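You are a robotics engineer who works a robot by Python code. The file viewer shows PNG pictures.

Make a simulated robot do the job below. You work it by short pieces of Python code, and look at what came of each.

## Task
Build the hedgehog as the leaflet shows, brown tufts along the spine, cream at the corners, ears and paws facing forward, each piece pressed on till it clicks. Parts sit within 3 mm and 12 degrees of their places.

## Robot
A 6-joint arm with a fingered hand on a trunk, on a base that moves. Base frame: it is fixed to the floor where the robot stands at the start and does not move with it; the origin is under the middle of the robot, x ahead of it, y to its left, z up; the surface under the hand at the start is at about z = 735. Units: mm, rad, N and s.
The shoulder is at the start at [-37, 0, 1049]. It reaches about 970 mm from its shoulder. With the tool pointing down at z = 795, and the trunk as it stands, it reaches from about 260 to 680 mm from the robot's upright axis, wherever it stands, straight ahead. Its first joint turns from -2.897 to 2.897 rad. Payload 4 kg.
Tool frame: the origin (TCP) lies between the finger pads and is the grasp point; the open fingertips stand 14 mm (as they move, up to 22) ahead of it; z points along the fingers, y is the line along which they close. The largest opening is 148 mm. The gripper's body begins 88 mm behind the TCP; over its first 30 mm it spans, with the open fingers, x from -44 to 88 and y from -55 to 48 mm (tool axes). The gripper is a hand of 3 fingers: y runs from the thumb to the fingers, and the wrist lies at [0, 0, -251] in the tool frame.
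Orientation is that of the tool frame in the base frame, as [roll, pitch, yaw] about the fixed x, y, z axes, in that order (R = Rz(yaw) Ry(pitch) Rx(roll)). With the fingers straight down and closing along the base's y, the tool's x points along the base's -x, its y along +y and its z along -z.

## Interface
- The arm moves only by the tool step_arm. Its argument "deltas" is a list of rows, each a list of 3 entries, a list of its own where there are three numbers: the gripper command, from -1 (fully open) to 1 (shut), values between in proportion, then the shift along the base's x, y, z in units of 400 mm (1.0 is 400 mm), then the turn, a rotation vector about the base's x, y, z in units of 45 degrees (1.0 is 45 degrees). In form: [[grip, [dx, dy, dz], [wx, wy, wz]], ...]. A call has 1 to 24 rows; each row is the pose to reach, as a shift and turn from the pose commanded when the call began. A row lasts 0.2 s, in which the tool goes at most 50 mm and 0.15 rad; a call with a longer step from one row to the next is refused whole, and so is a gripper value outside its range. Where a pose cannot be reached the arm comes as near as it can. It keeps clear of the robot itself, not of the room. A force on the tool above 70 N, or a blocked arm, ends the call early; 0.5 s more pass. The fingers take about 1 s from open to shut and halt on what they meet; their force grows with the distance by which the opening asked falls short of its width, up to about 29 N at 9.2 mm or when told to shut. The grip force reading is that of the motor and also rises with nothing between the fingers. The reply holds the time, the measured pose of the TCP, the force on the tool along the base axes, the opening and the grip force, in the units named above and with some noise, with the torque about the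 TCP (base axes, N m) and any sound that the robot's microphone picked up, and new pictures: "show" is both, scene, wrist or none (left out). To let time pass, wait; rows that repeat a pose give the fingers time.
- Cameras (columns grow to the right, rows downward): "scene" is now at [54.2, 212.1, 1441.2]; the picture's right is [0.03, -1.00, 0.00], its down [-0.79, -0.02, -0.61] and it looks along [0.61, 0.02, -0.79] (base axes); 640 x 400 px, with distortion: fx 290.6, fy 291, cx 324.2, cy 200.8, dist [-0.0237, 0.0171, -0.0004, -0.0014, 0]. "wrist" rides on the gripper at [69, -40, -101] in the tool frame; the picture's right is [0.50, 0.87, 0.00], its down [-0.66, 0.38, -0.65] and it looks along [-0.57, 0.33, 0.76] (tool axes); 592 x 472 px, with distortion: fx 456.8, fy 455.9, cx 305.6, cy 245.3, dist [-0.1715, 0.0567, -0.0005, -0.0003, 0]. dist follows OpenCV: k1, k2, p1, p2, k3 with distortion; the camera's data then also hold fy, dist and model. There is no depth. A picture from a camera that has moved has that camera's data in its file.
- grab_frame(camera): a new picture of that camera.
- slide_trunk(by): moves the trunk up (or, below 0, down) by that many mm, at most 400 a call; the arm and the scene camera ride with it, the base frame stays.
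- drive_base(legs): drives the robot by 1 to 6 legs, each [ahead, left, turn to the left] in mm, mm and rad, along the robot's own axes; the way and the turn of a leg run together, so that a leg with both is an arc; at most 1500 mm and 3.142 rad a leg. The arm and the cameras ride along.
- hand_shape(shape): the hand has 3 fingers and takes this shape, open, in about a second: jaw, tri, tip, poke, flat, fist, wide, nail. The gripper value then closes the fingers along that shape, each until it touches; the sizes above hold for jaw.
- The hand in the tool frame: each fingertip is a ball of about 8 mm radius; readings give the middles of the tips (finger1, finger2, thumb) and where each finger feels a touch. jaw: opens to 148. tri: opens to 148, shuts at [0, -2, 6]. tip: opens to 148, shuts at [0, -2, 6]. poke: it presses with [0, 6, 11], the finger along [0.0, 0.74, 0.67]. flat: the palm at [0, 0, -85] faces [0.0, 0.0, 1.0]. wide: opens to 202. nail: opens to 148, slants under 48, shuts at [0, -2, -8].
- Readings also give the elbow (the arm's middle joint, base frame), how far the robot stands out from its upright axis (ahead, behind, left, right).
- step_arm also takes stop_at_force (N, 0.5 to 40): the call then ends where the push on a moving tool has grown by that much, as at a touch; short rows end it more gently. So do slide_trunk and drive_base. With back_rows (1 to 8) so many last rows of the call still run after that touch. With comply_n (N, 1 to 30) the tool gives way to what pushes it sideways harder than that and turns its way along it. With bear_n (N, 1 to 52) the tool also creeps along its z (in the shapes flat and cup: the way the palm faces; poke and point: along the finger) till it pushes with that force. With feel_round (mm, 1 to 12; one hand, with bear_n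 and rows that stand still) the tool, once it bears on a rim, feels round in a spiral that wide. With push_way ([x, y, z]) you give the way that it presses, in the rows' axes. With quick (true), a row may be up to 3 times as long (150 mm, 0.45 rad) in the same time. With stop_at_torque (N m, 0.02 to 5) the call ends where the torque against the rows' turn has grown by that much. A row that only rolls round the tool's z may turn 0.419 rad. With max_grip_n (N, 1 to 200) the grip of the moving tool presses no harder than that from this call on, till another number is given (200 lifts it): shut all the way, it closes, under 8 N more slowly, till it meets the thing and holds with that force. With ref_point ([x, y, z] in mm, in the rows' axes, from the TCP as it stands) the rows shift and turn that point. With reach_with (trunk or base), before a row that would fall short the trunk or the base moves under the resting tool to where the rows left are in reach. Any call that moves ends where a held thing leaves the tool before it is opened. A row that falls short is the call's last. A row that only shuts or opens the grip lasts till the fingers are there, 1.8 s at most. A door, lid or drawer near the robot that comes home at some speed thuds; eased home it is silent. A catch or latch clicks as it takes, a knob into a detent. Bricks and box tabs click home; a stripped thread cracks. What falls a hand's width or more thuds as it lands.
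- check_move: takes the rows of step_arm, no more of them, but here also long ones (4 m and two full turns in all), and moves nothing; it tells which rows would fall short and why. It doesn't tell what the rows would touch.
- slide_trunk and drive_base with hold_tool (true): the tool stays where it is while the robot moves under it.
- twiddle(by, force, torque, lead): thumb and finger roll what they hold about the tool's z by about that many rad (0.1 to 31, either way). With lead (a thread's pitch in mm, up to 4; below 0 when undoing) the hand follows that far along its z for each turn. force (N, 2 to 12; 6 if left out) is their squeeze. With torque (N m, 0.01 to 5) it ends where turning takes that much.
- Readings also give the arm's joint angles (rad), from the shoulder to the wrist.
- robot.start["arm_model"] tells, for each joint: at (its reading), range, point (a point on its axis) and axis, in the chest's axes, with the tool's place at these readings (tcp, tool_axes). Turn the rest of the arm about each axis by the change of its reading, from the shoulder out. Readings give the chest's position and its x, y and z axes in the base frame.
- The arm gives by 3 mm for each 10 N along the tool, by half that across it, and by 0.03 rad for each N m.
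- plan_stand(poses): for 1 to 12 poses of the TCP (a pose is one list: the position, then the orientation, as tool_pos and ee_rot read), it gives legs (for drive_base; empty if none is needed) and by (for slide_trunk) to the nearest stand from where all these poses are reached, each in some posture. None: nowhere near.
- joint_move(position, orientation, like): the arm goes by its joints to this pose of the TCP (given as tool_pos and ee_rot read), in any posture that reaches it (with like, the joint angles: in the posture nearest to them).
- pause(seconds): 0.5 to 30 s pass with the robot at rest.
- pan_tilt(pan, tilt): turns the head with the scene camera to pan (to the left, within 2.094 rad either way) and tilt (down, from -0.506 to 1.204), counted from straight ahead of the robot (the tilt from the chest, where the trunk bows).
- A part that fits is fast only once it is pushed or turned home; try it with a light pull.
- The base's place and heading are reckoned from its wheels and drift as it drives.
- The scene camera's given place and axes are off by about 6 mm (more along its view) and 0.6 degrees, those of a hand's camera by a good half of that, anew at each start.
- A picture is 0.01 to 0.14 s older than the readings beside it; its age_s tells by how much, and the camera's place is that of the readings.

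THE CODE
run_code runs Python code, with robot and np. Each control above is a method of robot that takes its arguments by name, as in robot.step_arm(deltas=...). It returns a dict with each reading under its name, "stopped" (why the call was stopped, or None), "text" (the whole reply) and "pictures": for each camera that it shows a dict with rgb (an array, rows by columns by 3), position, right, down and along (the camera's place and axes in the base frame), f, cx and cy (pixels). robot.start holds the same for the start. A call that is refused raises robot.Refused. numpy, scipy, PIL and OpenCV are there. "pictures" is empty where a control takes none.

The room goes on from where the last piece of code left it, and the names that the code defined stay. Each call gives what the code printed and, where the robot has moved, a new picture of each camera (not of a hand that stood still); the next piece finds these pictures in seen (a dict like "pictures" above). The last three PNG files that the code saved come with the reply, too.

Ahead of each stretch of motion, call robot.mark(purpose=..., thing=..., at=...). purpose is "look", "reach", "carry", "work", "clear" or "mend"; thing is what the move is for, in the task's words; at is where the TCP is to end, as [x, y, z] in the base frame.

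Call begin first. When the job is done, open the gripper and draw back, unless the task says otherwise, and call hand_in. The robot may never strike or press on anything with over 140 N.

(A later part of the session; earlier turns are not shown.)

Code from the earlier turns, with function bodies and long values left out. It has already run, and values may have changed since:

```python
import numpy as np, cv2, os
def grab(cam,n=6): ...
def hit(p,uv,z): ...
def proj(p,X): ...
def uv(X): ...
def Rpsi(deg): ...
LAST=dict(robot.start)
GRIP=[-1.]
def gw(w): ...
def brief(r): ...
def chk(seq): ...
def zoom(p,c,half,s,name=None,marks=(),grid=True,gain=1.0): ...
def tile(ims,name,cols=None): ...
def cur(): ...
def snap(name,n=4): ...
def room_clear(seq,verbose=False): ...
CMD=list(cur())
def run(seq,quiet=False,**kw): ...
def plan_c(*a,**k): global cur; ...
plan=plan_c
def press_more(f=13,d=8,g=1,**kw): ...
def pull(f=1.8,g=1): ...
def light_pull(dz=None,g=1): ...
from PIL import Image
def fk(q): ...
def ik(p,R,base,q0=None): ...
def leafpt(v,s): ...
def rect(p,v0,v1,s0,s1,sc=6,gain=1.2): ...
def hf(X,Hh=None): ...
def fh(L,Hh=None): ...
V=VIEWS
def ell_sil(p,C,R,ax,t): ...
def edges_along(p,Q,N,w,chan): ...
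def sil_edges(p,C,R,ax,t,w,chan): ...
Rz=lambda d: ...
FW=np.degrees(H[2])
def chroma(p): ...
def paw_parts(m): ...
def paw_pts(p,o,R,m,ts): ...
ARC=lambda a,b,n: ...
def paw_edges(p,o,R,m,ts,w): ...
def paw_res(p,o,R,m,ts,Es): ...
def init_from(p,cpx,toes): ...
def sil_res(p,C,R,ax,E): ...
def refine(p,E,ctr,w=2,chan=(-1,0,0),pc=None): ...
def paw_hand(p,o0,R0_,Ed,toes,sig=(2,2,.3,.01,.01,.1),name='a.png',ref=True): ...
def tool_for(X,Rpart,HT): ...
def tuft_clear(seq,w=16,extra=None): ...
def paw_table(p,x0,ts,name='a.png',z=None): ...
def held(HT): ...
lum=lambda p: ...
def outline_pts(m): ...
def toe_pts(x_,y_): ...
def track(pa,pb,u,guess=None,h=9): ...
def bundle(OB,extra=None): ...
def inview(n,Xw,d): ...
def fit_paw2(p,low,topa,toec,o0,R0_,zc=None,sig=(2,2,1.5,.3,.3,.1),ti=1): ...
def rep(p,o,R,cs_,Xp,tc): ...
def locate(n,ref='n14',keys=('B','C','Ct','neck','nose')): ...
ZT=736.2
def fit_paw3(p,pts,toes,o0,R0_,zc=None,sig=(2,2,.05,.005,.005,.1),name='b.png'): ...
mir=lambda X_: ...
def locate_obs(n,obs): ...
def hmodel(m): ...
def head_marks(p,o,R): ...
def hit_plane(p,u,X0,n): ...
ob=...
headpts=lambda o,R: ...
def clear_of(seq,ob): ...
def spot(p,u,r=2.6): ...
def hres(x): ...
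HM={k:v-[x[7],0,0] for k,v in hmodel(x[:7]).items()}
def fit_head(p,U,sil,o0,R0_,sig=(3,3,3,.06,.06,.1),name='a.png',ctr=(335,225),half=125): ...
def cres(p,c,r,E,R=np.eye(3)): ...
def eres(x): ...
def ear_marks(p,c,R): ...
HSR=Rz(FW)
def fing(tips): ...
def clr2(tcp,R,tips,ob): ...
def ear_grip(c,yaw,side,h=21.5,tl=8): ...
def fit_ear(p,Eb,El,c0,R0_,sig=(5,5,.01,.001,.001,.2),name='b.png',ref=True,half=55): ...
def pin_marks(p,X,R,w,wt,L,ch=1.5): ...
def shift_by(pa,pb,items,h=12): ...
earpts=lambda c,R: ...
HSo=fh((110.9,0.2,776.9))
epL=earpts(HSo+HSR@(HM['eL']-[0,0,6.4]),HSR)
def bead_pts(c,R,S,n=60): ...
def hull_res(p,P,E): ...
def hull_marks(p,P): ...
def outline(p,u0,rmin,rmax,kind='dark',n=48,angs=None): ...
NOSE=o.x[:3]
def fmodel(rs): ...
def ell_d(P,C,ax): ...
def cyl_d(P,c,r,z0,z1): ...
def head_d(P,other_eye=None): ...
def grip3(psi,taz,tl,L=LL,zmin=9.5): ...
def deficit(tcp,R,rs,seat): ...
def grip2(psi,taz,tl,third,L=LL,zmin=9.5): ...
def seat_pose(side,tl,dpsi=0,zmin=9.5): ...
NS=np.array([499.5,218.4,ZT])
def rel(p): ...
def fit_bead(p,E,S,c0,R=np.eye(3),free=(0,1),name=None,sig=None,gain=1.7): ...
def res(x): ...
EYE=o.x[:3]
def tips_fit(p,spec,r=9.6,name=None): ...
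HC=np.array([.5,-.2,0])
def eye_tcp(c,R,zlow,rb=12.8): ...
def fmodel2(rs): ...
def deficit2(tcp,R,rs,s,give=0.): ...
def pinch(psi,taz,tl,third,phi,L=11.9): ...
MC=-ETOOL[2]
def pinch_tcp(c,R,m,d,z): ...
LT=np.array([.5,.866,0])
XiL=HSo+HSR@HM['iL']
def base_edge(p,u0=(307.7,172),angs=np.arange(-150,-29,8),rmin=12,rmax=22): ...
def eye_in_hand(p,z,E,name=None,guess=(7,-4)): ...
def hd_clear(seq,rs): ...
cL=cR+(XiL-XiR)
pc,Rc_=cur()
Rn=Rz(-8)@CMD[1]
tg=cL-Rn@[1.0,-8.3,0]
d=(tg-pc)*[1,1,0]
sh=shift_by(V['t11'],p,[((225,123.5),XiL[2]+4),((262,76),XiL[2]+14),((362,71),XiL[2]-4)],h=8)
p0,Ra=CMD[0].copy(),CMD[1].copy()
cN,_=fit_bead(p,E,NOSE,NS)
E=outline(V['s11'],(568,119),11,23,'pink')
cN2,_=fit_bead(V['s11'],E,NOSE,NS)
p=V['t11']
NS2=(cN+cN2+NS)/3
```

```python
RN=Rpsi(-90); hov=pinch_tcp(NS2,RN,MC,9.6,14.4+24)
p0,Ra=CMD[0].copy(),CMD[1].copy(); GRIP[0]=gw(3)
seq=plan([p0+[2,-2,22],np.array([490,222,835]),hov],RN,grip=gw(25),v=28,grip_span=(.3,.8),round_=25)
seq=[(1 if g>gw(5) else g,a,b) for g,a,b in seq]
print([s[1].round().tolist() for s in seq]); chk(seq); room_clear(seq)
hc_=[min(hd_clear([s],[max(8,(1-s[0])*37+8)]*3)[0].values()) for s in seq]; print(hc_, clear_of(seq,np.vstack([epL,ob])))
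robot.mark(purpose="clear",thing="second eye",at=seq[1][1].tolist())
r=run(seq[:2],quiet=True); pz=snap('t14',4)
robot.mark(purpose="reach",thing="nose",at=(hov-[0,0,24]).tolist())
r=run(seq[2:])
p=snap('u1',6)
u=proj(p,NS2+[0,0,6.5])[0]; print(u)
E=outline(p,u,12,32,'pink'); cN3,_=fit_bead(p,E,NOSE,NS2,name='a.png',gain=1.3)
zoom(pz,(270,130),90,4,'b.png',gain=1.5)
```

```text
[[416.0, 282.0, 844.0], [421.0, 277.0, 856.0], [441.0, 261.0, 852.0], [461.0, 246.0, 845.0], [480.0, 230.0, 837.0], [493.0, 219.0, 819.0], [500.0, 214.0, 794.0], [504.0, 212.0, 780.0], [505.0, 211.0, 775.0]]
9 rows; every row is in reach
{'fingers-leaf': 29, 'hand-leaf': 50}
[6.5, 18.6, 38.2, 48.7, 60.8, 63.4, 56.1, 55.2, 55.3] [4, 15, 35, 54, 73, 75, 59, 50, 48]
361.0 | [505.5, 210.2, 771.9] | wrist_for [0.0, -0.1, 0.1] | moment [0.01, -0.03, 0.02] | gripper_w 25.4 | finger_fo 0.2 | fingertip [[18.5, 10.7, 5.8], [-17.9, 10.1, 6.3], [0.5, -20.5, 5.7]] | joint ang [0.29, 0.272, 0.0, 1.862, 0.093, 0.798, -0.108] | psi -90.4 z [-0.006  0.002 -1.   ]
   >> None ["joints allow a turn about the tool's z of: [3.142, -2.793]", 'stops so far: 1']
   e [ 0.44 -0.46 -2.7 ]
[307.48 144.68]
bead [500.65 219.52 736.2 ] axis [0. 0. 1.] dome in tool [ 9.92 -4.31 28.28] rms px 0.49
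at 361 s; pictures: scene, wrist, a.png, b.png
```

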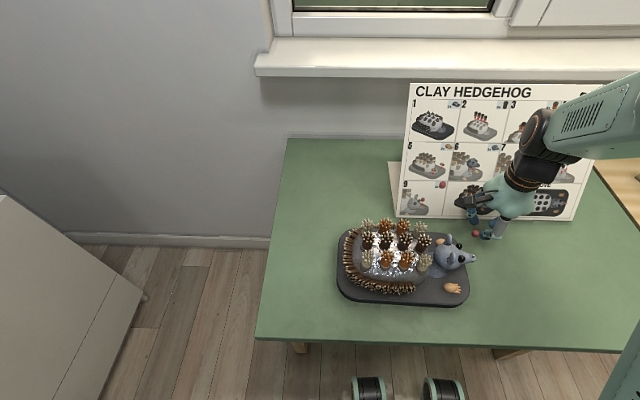

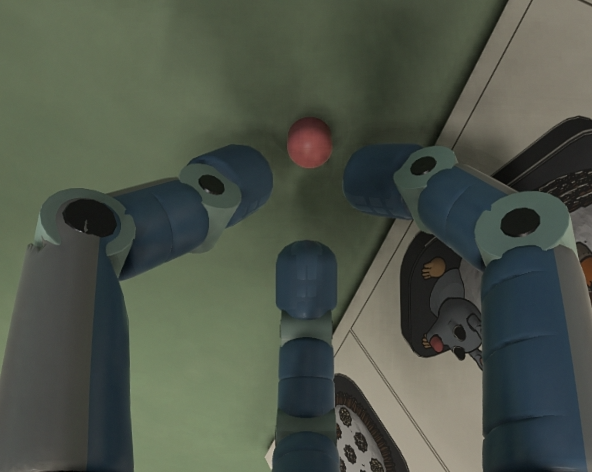

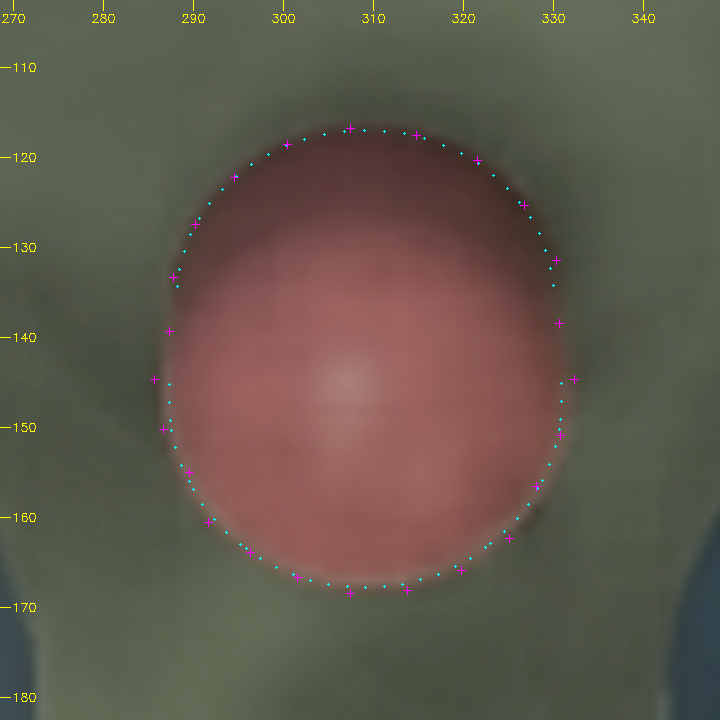

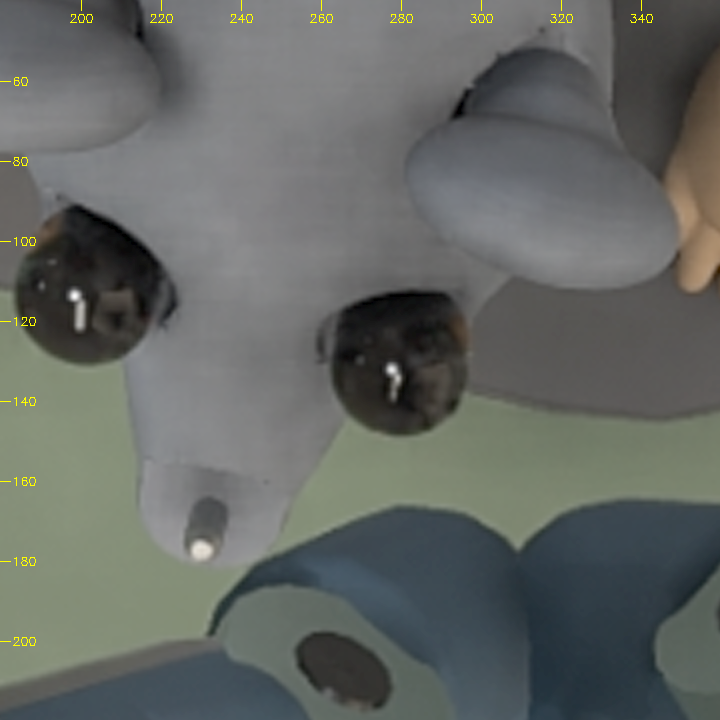

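```python
pc,Rc_=cur(); tg=pinch_tcp(cN3,Rc_,MC,10.0,14.4)-Rc_@LT*.3; d=tg-pc; print(d)
robot.mark(purpose="reach",thing="nose",at=tg.tolist())
p0,Ra=CMD[0].copy(),CMD[1].copy()
zs=[-4,-9,-14,d[2]+3,d[2]+1.3,d[2],d[2]-1.2,d[2]-2.4,d[2]-3.6,d[2]-4.8]
r=run([(GRIP[0],p0+d*[1,1,0]*min(1,.6*(i+1))+[0,0,z],Ra) for i,z in enumerate(zs)],stop_at_force=2)
p=snap('u2',6)
def nose_in_hand(p,z,name=None,u0=(307,177),angs=None):
    E=outline(p,u0,15,33,'pink',angs=np.r_[np.arange(-150,-29,8),np.arange(55,126,10)] if angs is None else angs)
    c0=p['tcp']+p['Rt']@[8,-4.5,z]; c,R=fit_bead(p,E,NOSE,c0,name=name,gain=1.5); t=p['Rt'].T@(c-p['tcp']); print('  in tool',t,'m %.2f l %.2f'%((t-HC)@MC,(t-HC)@LT)); return t
tN=nose_in_hand(p,14.4,'a.png')
```

```text
[  0.47   0.64 -21.59]
363.3 | [506.6, 210.6, 749.7] | wrist_for [-0.1, -0.3, 0.3] | moment [-0.01, 0.0, -0.02] | gripper_w 25.7 | finger_fo 0.0 | fingertip [[18.5, 10.7, 5.8], [-17.9, 10.1, 6.3], [0.5, -20.5, 5.7]] | joint ang [0.284, 0.312, 0.0, 1.874, 0.096, 0.745, -0.108] | psi -90.4 z [-0.006  0.002 -1.   ]
   >> stopped in row 9: the force on the tool changed by as much as was asked; the commanded pose now lies on the row's line, as far along as the tool got ['touch: [-, -, [-1.5, -21.8, 15.3]]', "joints allow a turn about the tool's z of: [3.142, -2.793]", 'stops so far: 1', "stopped in row 9: the force on the tool changed by as much as was asked; the commanded pose now lies on the row's line, as far along as the tool got"]
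   e [ 1.06 -0.69  0.  ]
bead [501.08 219.18 734.96] axis [0. 0. 1.] dome in tool [ 8.83 -4.99  6.7 ] rms px 0.40
  in tool [ 8.81 -4.95 14.4 ] m 9.57 l 0.04
at 363 s; pictures: scene, wrist, a.png
```

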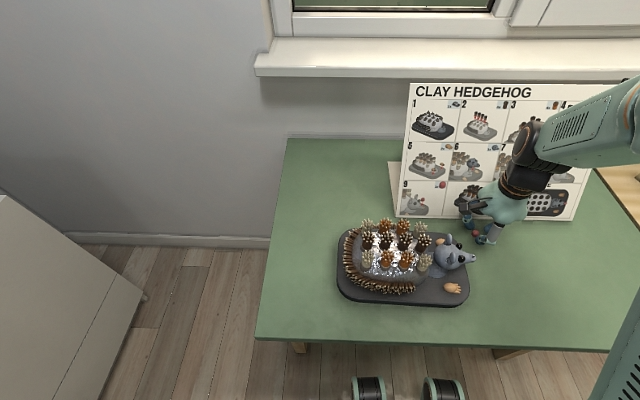

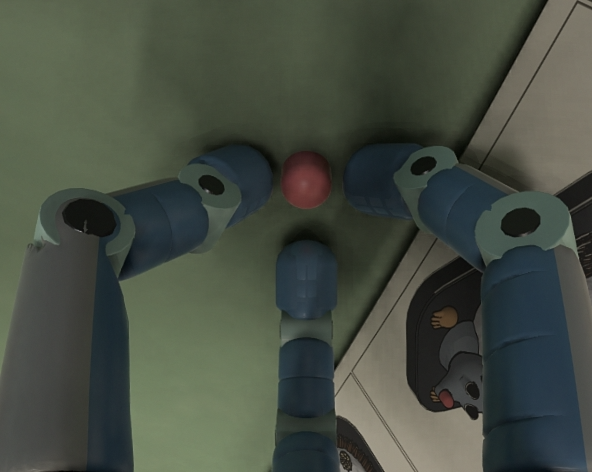

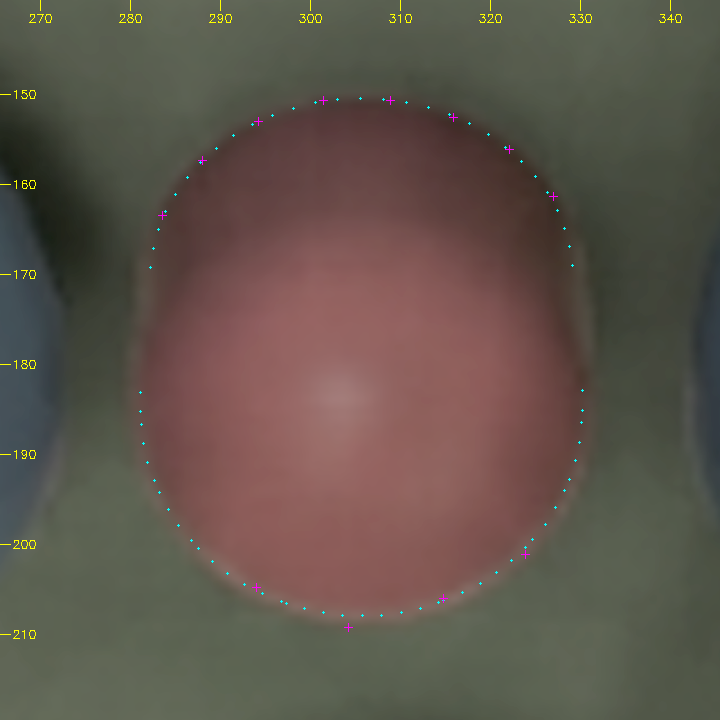

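```python
p0,Ra=CMD[0].copy(),CMD[1].copy()
r=run([(1,p0,Ra)]*2,max_grip_n=2.5)
p=snap('u3',4); ang=np.r_[np.arange(-140,-39,8),np.arange(70,111,10)]; tN=nose_in_hand(p,14.4,angs=ang)
ok=LAST['gripper_width']>6 and 8<(tN-HC)@MC<12
XN=HSo+HSR@HM['n']
if ok:
    robot.mark(purpose="carry",thing="nose",at=(XN-[0,0,6.3]-Rpsi(330+FW)@tN).tolist())
    p0=CMD[0].copy()
    r=run([(1,p0+[0,0,z],Ra) for z in(1.2,3,6,10)])
    p=snap('u4',6); tN=nose_in_hand(p,14.4,'b.png',angs=ang)
    tile([zoom(V['u3'],(307,178),38,10,None,gain=1.6),zoom(p,(307,178),38,10,None,gain=1.6)],'a.png')
```

```text
364.6 | [506.6, 210.6, 750.0] | wrist_for [0.6, 0.8, 0.8] | moment [0.02, 0.01, 0.02] | gripper_w 12.3 | finger_fo 2.3 | fingertip [[15.3, 8.8, 5.7], [-6.6, 3.8, 5.8], [0.0, -15.2, 5.9]] | joint ang [0.284, 0.311, 0.0, 1.874, 0.096, 0.745, -0.11] | psi -90.4 z [-0.005  0.002 -1.   ]
   >> None ['mean force: [-0.22, -0.01, 1.0]', 'touch: [[13.1, 5.1, 10.4], [-2.1, 6.3, 15.2], [4.6, -10.1, 6.6]]', "joints allow a turn about the tool's z of: [3.142, -2.793]", 'stops so far: 1']
   e [ 1.06 -0.69  0.3 ]
bead [501.88 219.03 735.22] axis [0. 0. 1.] dome in tool [ 8.73 -4.23  6.7 ] rms px 0.51
  in tool [ 8.71 -4.2  14.4 ] m 9.11 l 0.64
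365.9 | [506.5, 210.6, 760.0] | wrist_for [0.4, 0.5, -0.1] | moment [-0.01, 0.02, 0.01] | gripper_w 12.3 | finger_fo 2.2 | fingertip [[14.0, 7.5, 4.6], [-5.4, 3.3, 5.3], [0.2, -15.0, 5.7]] | joint ang [0.286, 0.295, 0.0, 1.869, 0.094, 0.766, -0.108] | psi -90.4 z [-0.005  0.002 -1.   ]
   >> None ['touch: [[11.5, 3.4, 6.6], [0.8, 0.0, 6.5], [3.6, -10.5, 7.0]]', "joints allow a turn about the tool's z of: [3.142, -2.793]", 'stops so far: 1']
   e [ 0.96 -0.69  0.3 ]
bead [501.6  219.21 745.09] axis [0. 0. 1.] dome in tool [ 9.01 -4.27  6.7 ] rms px 0.55
  in tool [ 9.   -4.23 14.4 ] m 9.38 l 0.76
at 366 s; pictures: scene, wrist, b.png, a.png
```

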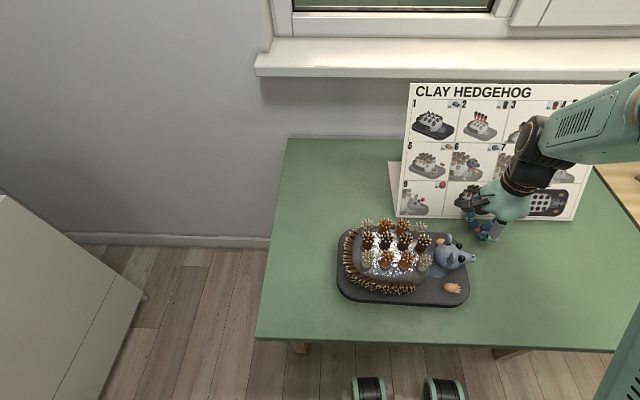

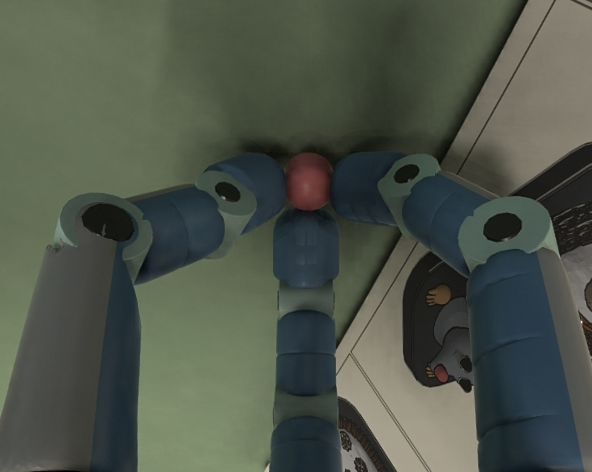

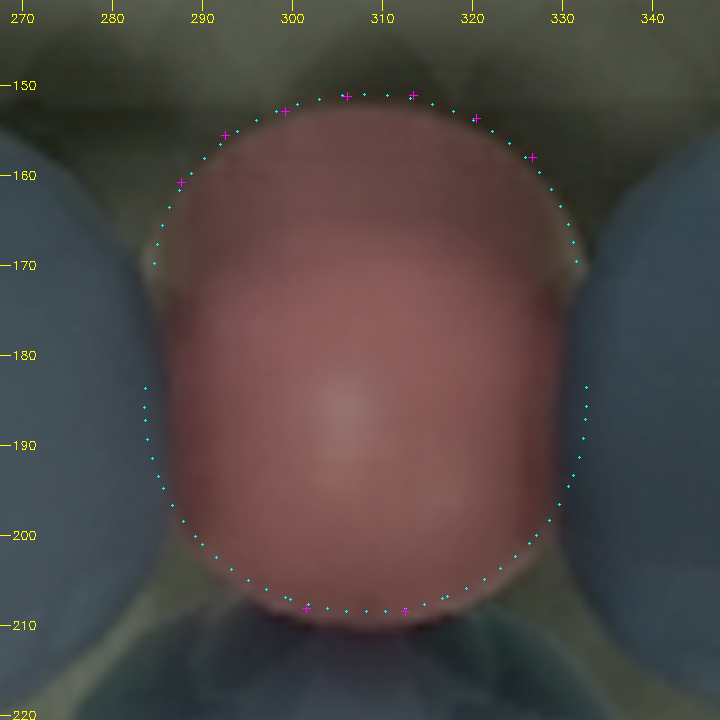

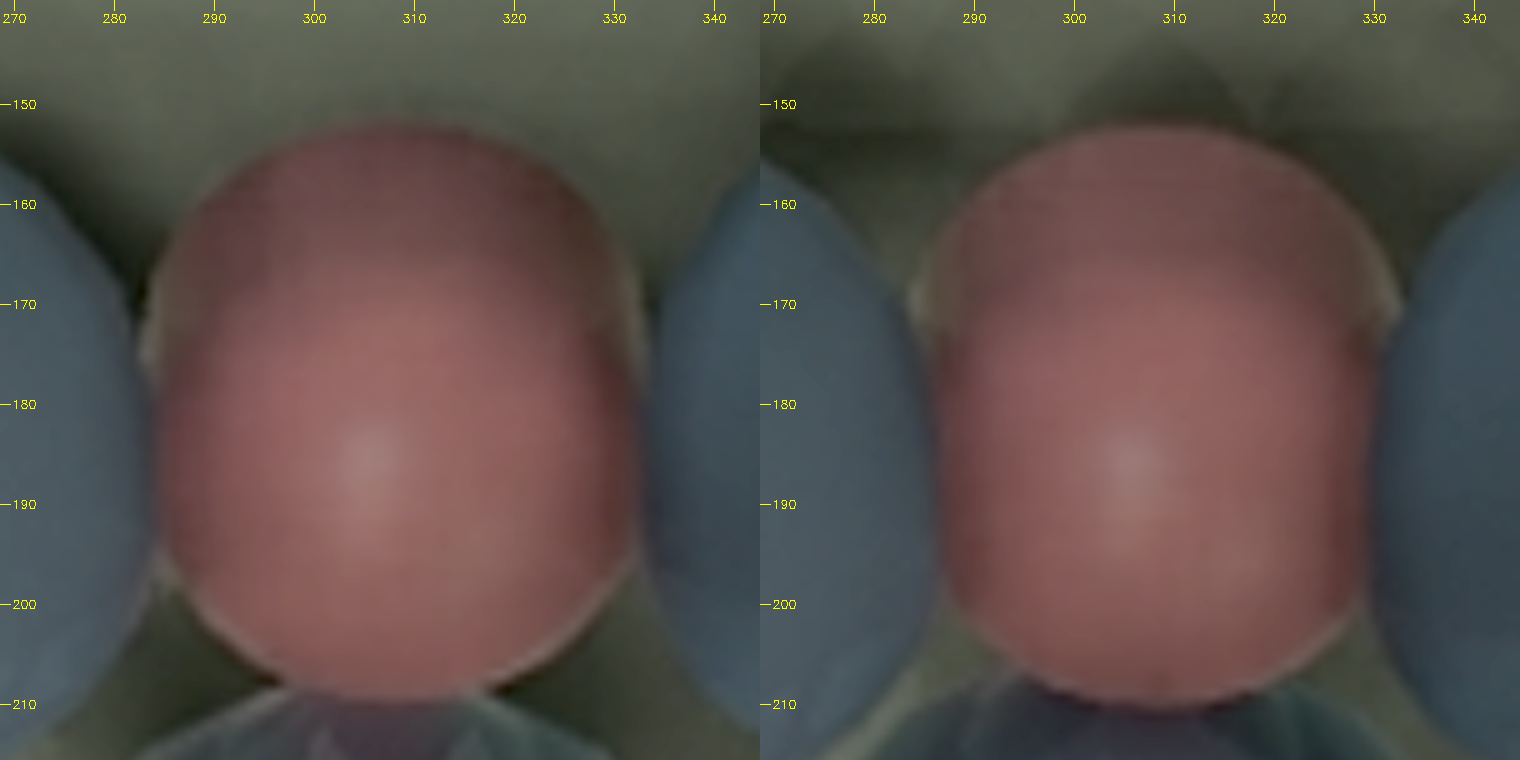

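```python
tN=np.array([8.85,-4.15,14.5]); HT=(tN,Rpsi(0).T)
RS=Rpsi(330+FW-360); pH=XN+[0,0,14.5]-RS@tN; p0=CMD[0].copy()
seq=plan([p0+[-6,0,45],(p0+pH)/2*[1,1,0]+[0,0,pH[2]+12],pH+[4,-1,7],pH],RS,v=26,rot_span=(.25,.9),round_=30)
print([s[1].round().tolist() for s in seq]); chk(seq); room_clear(seq)
hc_=[min(d.values()) for d in hd_clear(seq,[15,16,6.3])]; print(hc_); print(hd_clear([(1,pH-[0,0,20.8],RS)],[15,16,6.3]),hd_clear([(1,pH-[0,0,20.8],RS)],[19]*3))
if min(hc_)>5:
    r=run(seq)
    p=snap('u5',6)
    c,R=held(HT); print(c-XN)
    zoom(p,(307,165),50,8,'a.png',gain=1.5)
    zoom(p,(307,130),100,4,'b.png',gain=1.4,marks=head_marks(p,HSo,HSR)+[hull_marks(p,bead_pts(c,np.eye(3),NOSE))])
```

```text
[[505.0, 211.0, 765.0], [503.0, 211.0, 779.0], [496.0, 213.0, 803.0], [481.0, 217.0, 822.0], [462.0, 224.0, 837.0], [440.0, 230.0, 845.0], [417.0, 237.0, 844.0], [403.0, 241.0, 840.0], [400.0, 242.0, 836.0]]
9 rows; every row is in reach
{'fingers-leaf': 27, 'hand-leaf': 46}
[55.3, 57.1, 59.0, 57.4, 48.9, 35.3, 22.1, 19.8, 16.1]
[{'skull': 16.4, 'ear': 29.3, 'snout': 3.9, 'npin': 3.4}] [{'skull': 16.1, 'ear': 28.5, 'snout': 5.0, 'npin': 5.9}]
368.1 | [400.2, 242.3, 835.8] | wrist_for [0.2, -0.3, -0.2] | moment [0.0, -0.02, 0.0] | gripper_w 12.3 | finger_fo 2.4 | fingertip [[14.0, 7.5, 4.6], [-5.4, 3.3, 5.3], [0.2, -15.0, 5.7]] | joint ang [0.223, -0.068, 0.0, 2.157, 0.07, 0.831, 0.311] | psi -109.5 z [ 0.002  0.001 -1.   ]
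   >> None ['touch: [[10.6, 3.3, 7.8], [1.3, 0.4, 7.6], [4.0, -10.0, 7.7]]', "joints allow a turn about the tool's z of: [2.618, -3.316]", 'stops so far: 1']
   e [-0.08  0.19 -0.2 ]
[ 0.24 -0.91 14.43]
at 368 s; pictures: scene, wrist, a.png, b.png
```

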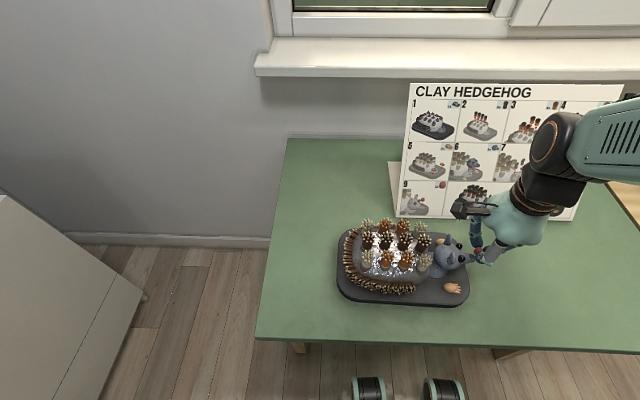

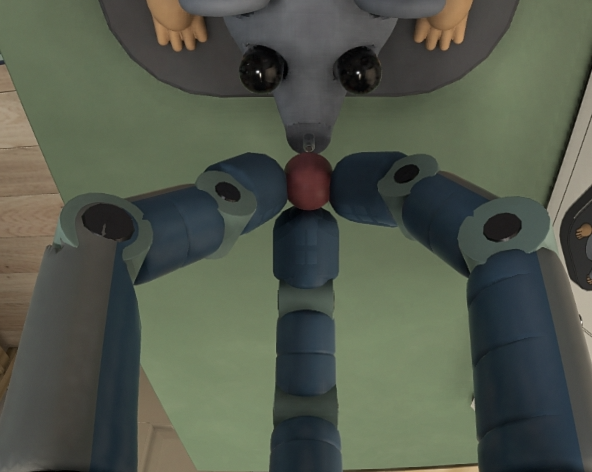

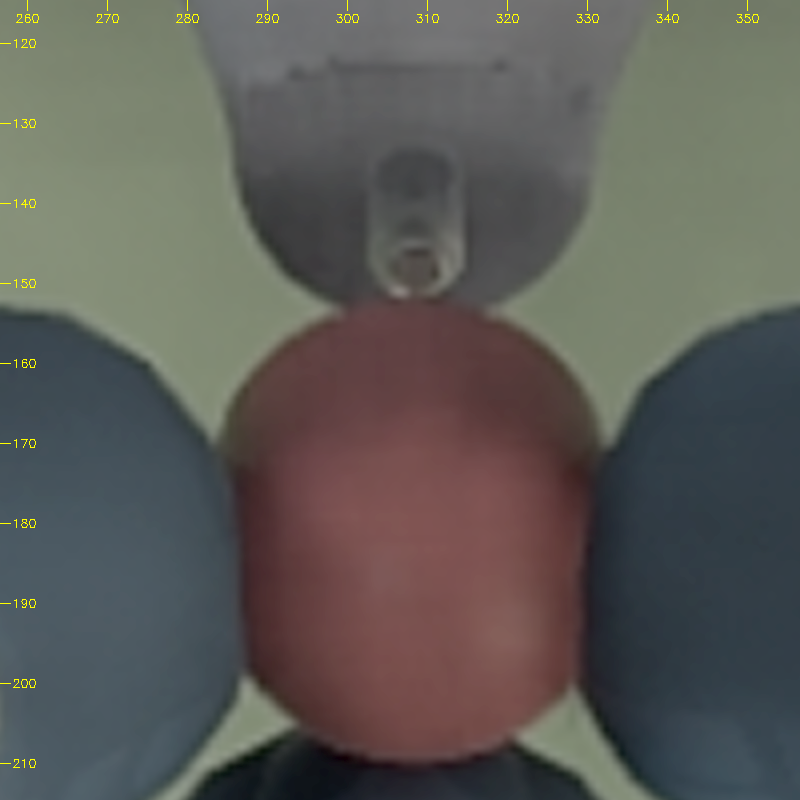

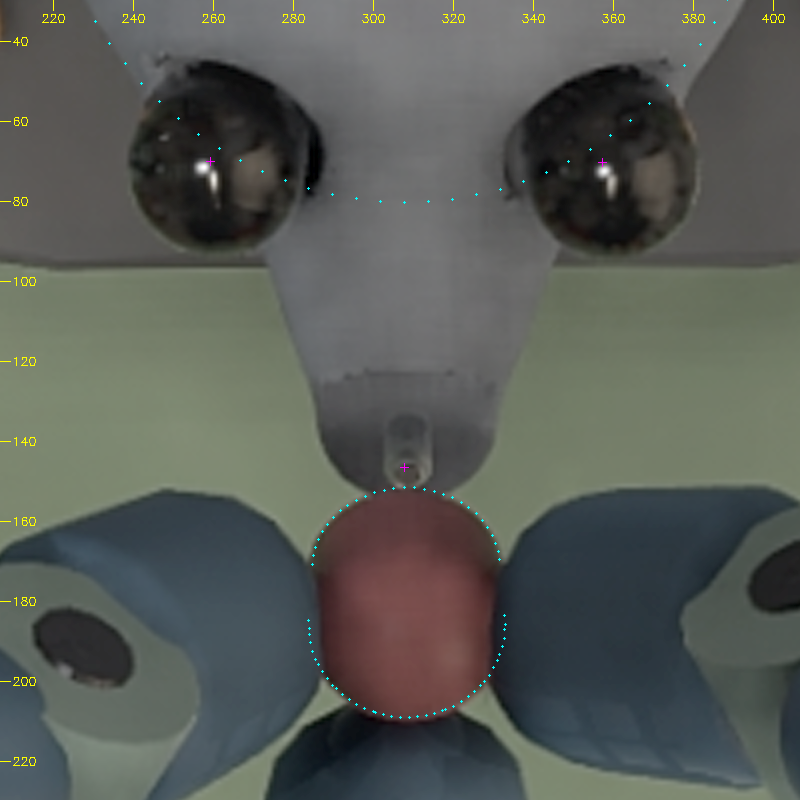

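```python
p=V['u5']; pa=p
Xp=hit(p,(308.5,148.3),XN[2]); print(Xp-XN)
tN=np.array([8.75,-4.15,14.5]); HT=(tN,Rpsi(0).T)
c,_=held(HT); d=Xp+[0,0,2.5]-c; print(d)
p0,Ra=CMD[0].copy(),CMD[1].copy()
r=run([(1,p0+d*[a,a,b],Ra) for a,b in((.6,.25),(1,.6),(1,.88),(1,1))])
p=snap('u6',6)
sh=shift_by(pa,p,[((258,71.5),XiL[2]+4.5),((358,72.3),XiL[2]+4.5),((334,78),XiL[2]-4),((283,77),XiL[2]-4)],h=7)
c,_=held(HT); print('nose - pin',c-Xp-sh)
zoom(p,(307,165),50,8,'a.png',gain=1.6,marks=[hull_marks(p,bead_pts(c,np.eye(3),NOSE)),proj(p,hit(pa,(308,122.8),XN[2]-4)+sh)])
```

```text
[ 0.42 -0.65  0.  ]
[  0.21   0.36 -11.93]
369.2 | [401.7, 243.1, 824.4] | wrist_for [-0.2, 0.5, 0.5] | moment [-0.01, 0.01, 0.0] | gripper_w 12.3 | finger_fo 2.6 | fingertip [[13.9, 7.8, 5.3], [-4.6, 2.8, 3.9], [0.2, -15.0, 5.7]] | joint ang [0.22, -0.049, 0.0, 2.169, 0.072, 0.799, 0.311] | psi -109.4 z [ 0.002  0.001 -1.   ]
   >> None ['touch: [[11.6, 2.5, 8.2], [1.7, 0.0, 6.5], [3.9, -9.7, 6.8]]', "joints allow a turn about the tool's z of: [2.618, -3.316]", 'stops so far: 1']
   e [1.2  0.63 0.33]
shift [[0.1, 0.4], [-0.3, 0.3], [-0.2, 0.1], [-0.0, 0.2]]
nose - pin [ 0.29 -0.11  2.73]
at 369 s; pictures: scene, wrist, a.png
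```

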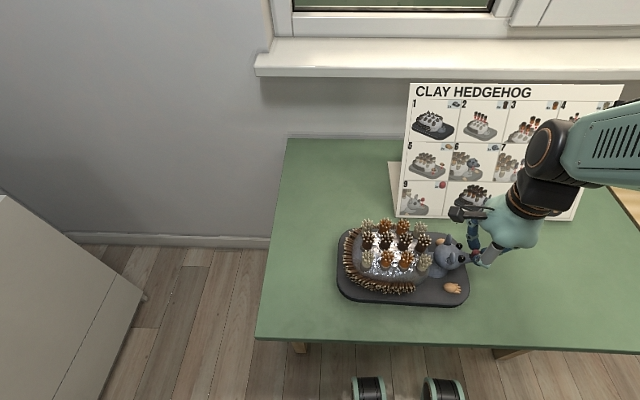

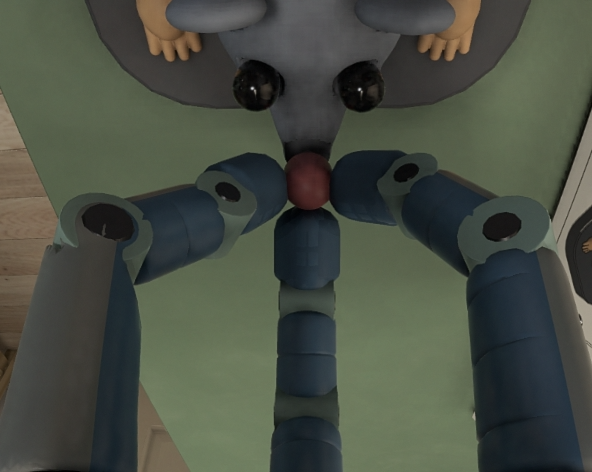

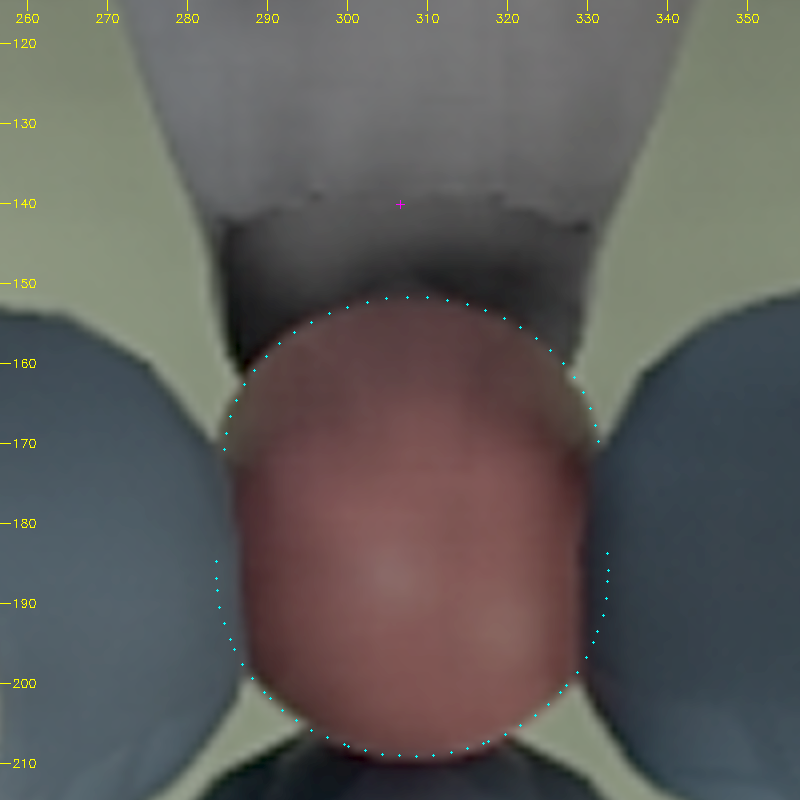

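```python
Xp2=Xp+sh
robot.mark(purpose="work",thing="nose",at=(CMD[0]+[-.25,.35,-9]).tolist())
p0,Ra=CMD[0].copy(),CMD[1].copy(); d=np.array([-.25,.35,0])
r=run([(1,p0+d+[0,0,-z],Ra) for z in(.7,2.3,4,5.7,7.3,8.8,10.2,11.6,13)],stop_at_force=6,max_grip_n=5)
p=snap('u7',6)
c,_=held(HT); print('nose - pin',c-Xp2)
zoom(p,(307,165),50,8,'a.png',gain=1.6,marks=[hull_marks(p,bead_pts(c,np.eye(3),NOSE))])
```

```text
371.9 | [400.8, 242.3, 814.4] | wrist_for [0.6, 0.4, 3.1] | moment [0.03, -0.02, -0.01] | gripper_w 12.2 | finger_fo 4.8 | fingertip [[13.8, 8.2, 5.4], [-3.5, 2.1, 4.8], [0.3, -13.9, 4.2]] | joint ang [0.22, -0.031, 0.0, 2.183, 0.075, 0.768, 0.307] | psi -109.4 z [ 0.002  0.002 -1.   ]
   >> stopped in row 9: the force on the tool changed by as much as was asked; the commanded pose now lies on the row's line, as far along as the tool got ['touch: [[11.2, 2.5, 5.8], [1.5, -0.3, 6.4], [3.3, -9.7, 6.3]]', "joints allow a turn about the tool's z of: [2.618, -3.316]", 'heard: snap', 'stops so far: 1', "stopped in row 9: the force on the tool changed by as much as was asked; the commanded pose now lies on the row's line, as far along as the tool got"]
   e [ 0.55 -0.52  0.  ]
nose - pin [-0.63 -0.11 -6.56]
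at 372 s; pictures: scene, wrist, a.png
```

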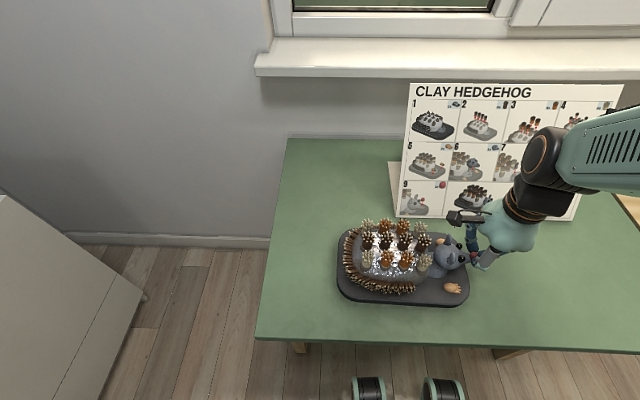

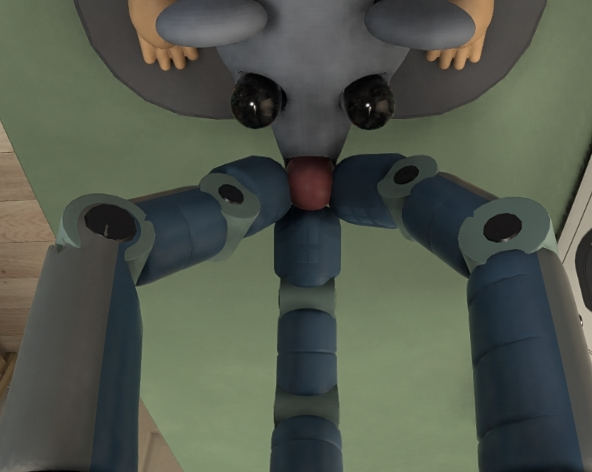

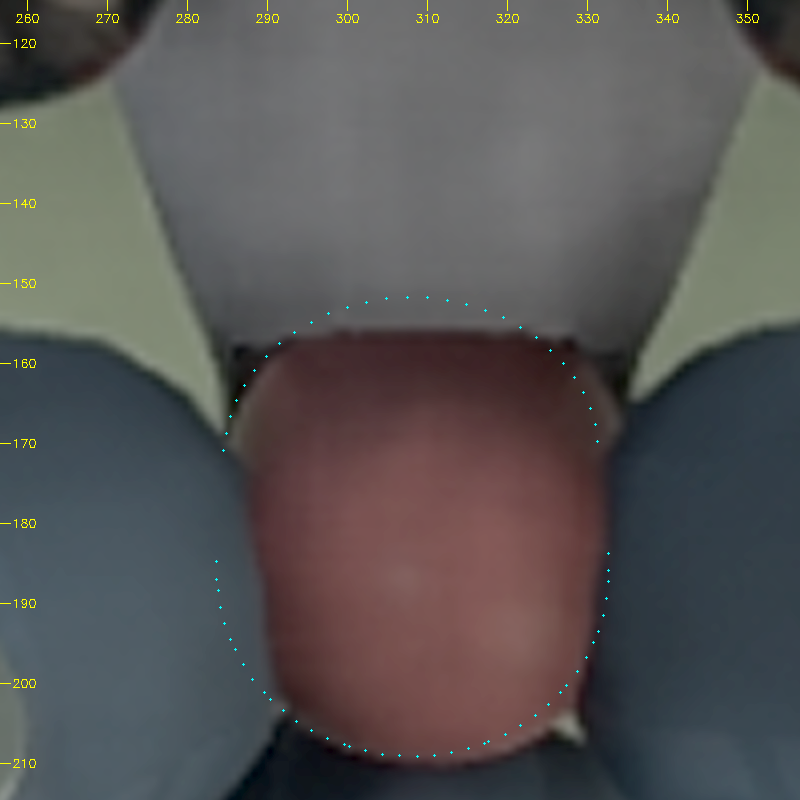

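```python
robot.mark(purpose="work",thing="nose",at=(CMD[0]+[0,0,1.8]).tolist())
r=light_pull(1.8); brief(r)
p=snap('u8',6)
tile([zoom(V['u7'],(307,175),42,9,None,gain=1.7),zoom(p,(307,175),42,9,None,gain=1.7)],'a.png')
```

```text
pull 1.8 mm: mean force [0.65, -0.43, 1.4] [0.0, -0.01, 0.01] []
373.2 | [400.0, 243.5, 815.1] | wrist_for [0.3, 0.5, 1.3] | moment [0.0, -0.01, 0.01] | gripper_w 12.2 | finger_fo 2.9 | fingertip [[14.5, 8.0, 5.4], [-2.6, 2.6, 4.5], [0.3, -13.9, 4.2]] | joint ang [0.218, -0.033, 0.0, 2.183, 0.073, 0.771, 0.309] | psi -109.4 z [ 0.002  0.002 -1.   ]
   >> None ['mean force: [0.65, -0.43, 1.4]', 'touch: [[12.0, 2.5, 6.6], [3.6, 0.9, 6.4], [3.4, -9.6, 7.5]]', "joints allow a turn about the tool's z of: [2.618, -3.316]", 'stops so far: 1']
at 373 s; pictures: scene, wrist, a.png
```

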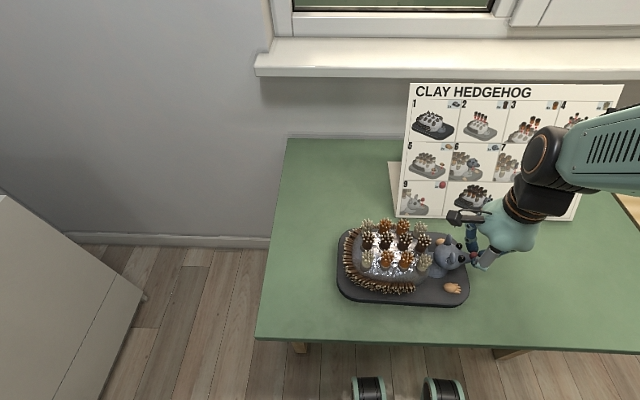

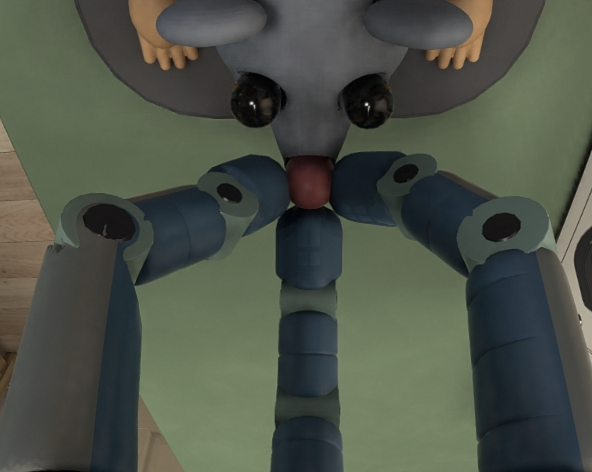

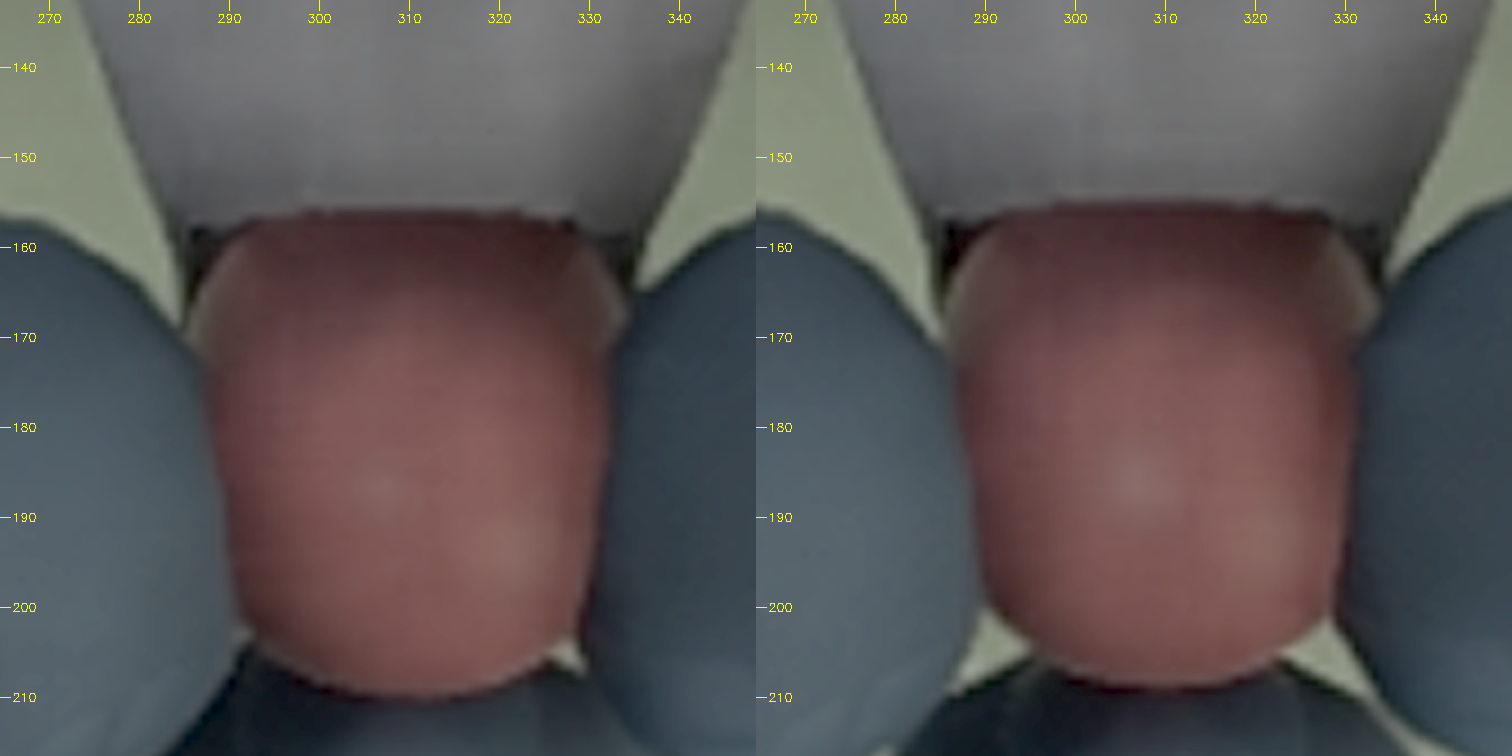

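```python
robot.mark(purpose="work",thing="nose",at=(CMD[0]+[0,0,1.2]).tolist())
r=light_pull(1.2); brief(r)
p=snap('u9',6)
tile([zoom(V['u8'],(307,175),42,9,None,gain=1.7),zoom(p,(307,175),42,9,None,gain=1.7)],'a.png')
```

```text
pull 1.2 mm: mean force [0.5, 0.07, 0.78] [-0.02, 0.03, -0.02] []
374.5 | [400.2, 243.5, 815.6] | wrist_for [1.7, -0.3, 0.1] | moment [-0.02, 0.03, -0.02] | gripper_w 11.7 | finger_fo 3.2 | fingertip [[14.5, 8.0, 5.4], [-3.8, 3.1, 4.9], [0.3, -13.9, 4.2]] | joint ang [0.218, -0.035, 0.0, 2.182, 0.073, 0.773, 0.309] | psi -109.4 z [ 0.002  0.002 -1.   ]
   >> None ['mean force: [0.5, 0.07, 0.78]', 'touch: [[10.3, 3.0, 6.6], [1.9, -0.3, 6.4], [3.7, -9.8, 6.2]]', "joints allow a turn about the tool's z of: [2.618, -3.316]", 'stops so far: 1']
at 375 s; pictures: scene, wrist, a.png
```

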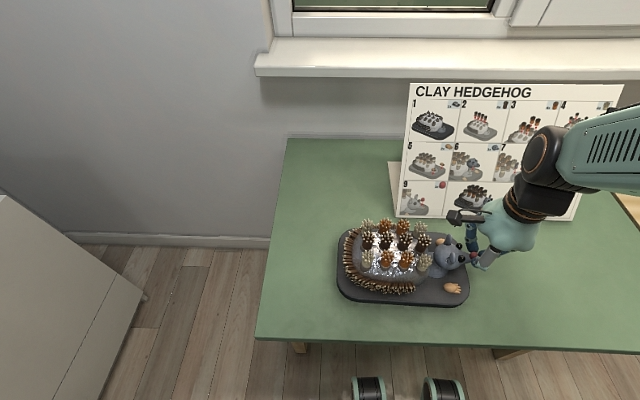

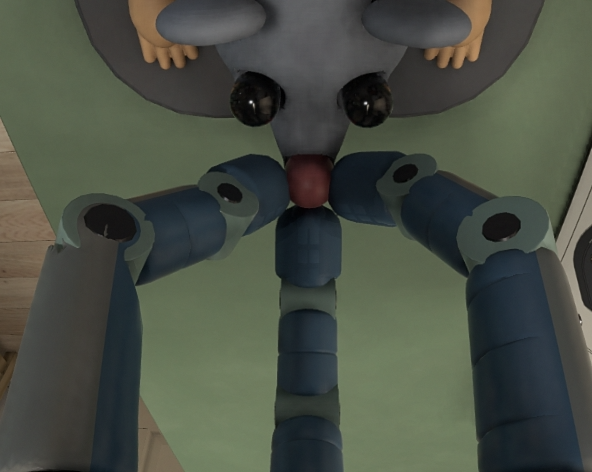

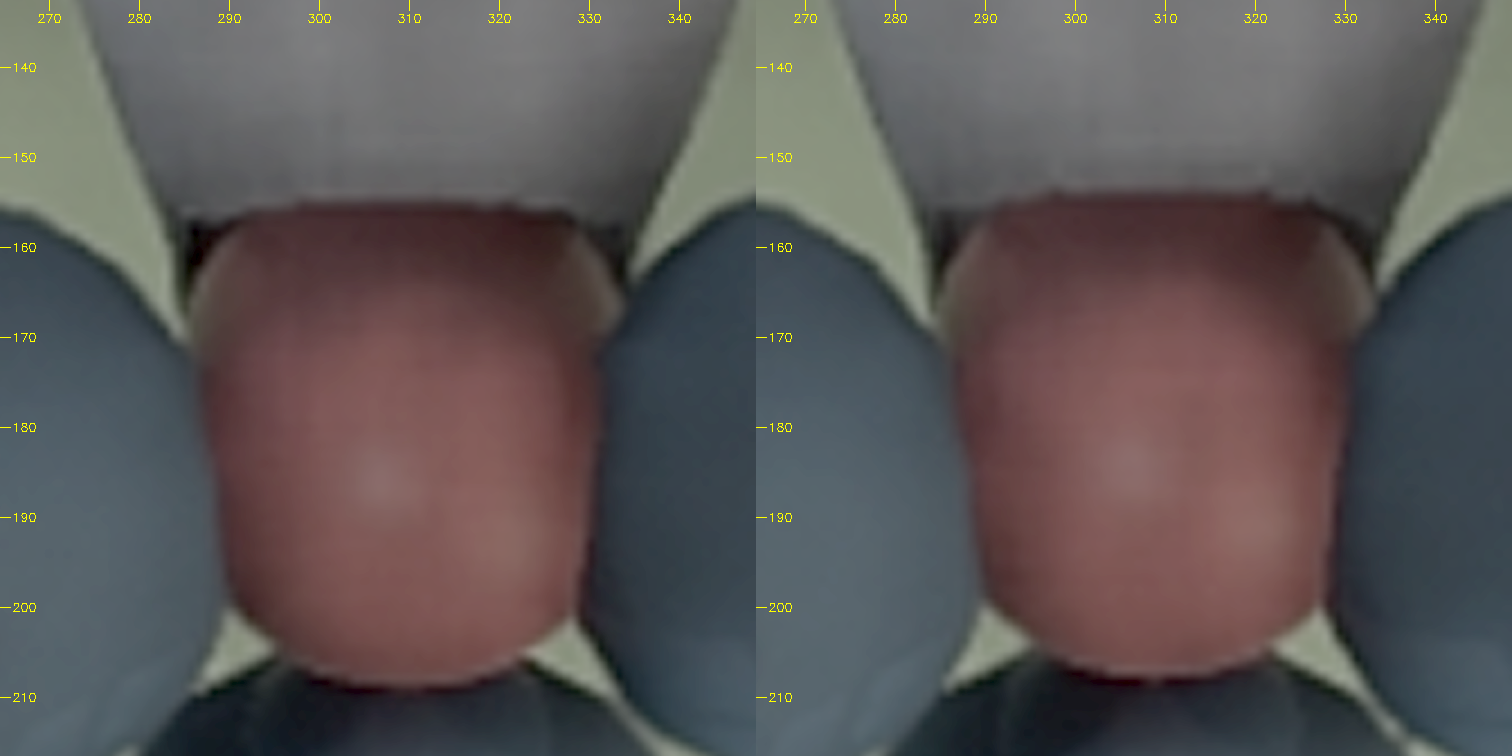

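```python
p0,Ra=CMD[0].copy(),CMD[1].copy(); end=np.array([365,110,900.])
robot.mark(purpose="clear",thing="nose",at=end.tolist())
r=run([(gw(24),p0,Ra)]*2,quiet=True); print([l for l in r['text'].split('\n') if 'heard' in l])
seq=plan([p0+[0,-6,45],end],None,grip=-1,v=32,grip_span=(.45,1),round_=25)
chk(seq); room_clear(seq); print([min(hd_clear([s],[min(60,(1-s[0])*37+8)]*3)[0].values()) for s in seq])
r=run(seq[:2],quiet=True); pz=snap('v1',4)
r=run(seq[2:]+[seq[-1]],max_grip_n=200)
s=grab('scene',8); V['sc_end']=s
zoom(s,(408,262),80,9,'a.png',gain=1.2)
zoom(pz,(307,95),95,4,'b.png',gain=1.4)
```

```text
[]
8 rows; every row is in reach
{}
[10.1, 23.1, 46.6, 65.8, 85.4, 106.1, 119.7, 125.2]
378.4 | [366.1, 110.9, 899.4] | wrist_for [-0.5, -0.2, -0.5] | moment [0.0, -0.03, 0.02] | gripper_w 144.8 | finger_fo 0.1 | fingertip [[70.5, 40.8, 5.5], [-70.9, 41.1, 6.6], [-0.5, -81.8, 5.5]] | joint ang [0.665, -0.161, 0.0, 2.105, 0.166, 1.023, -0.166] | psi -109.4 z [ 0.002  0.002 -1.   ]
   >> None ["joints allow a turn about the tool's z of: [3.142, -2.793]", 'stops so far: 1']
   e [ 1.1  0.9 -0.6]
at 378 s; pictures: scene, wrist, a.png, b.png
```

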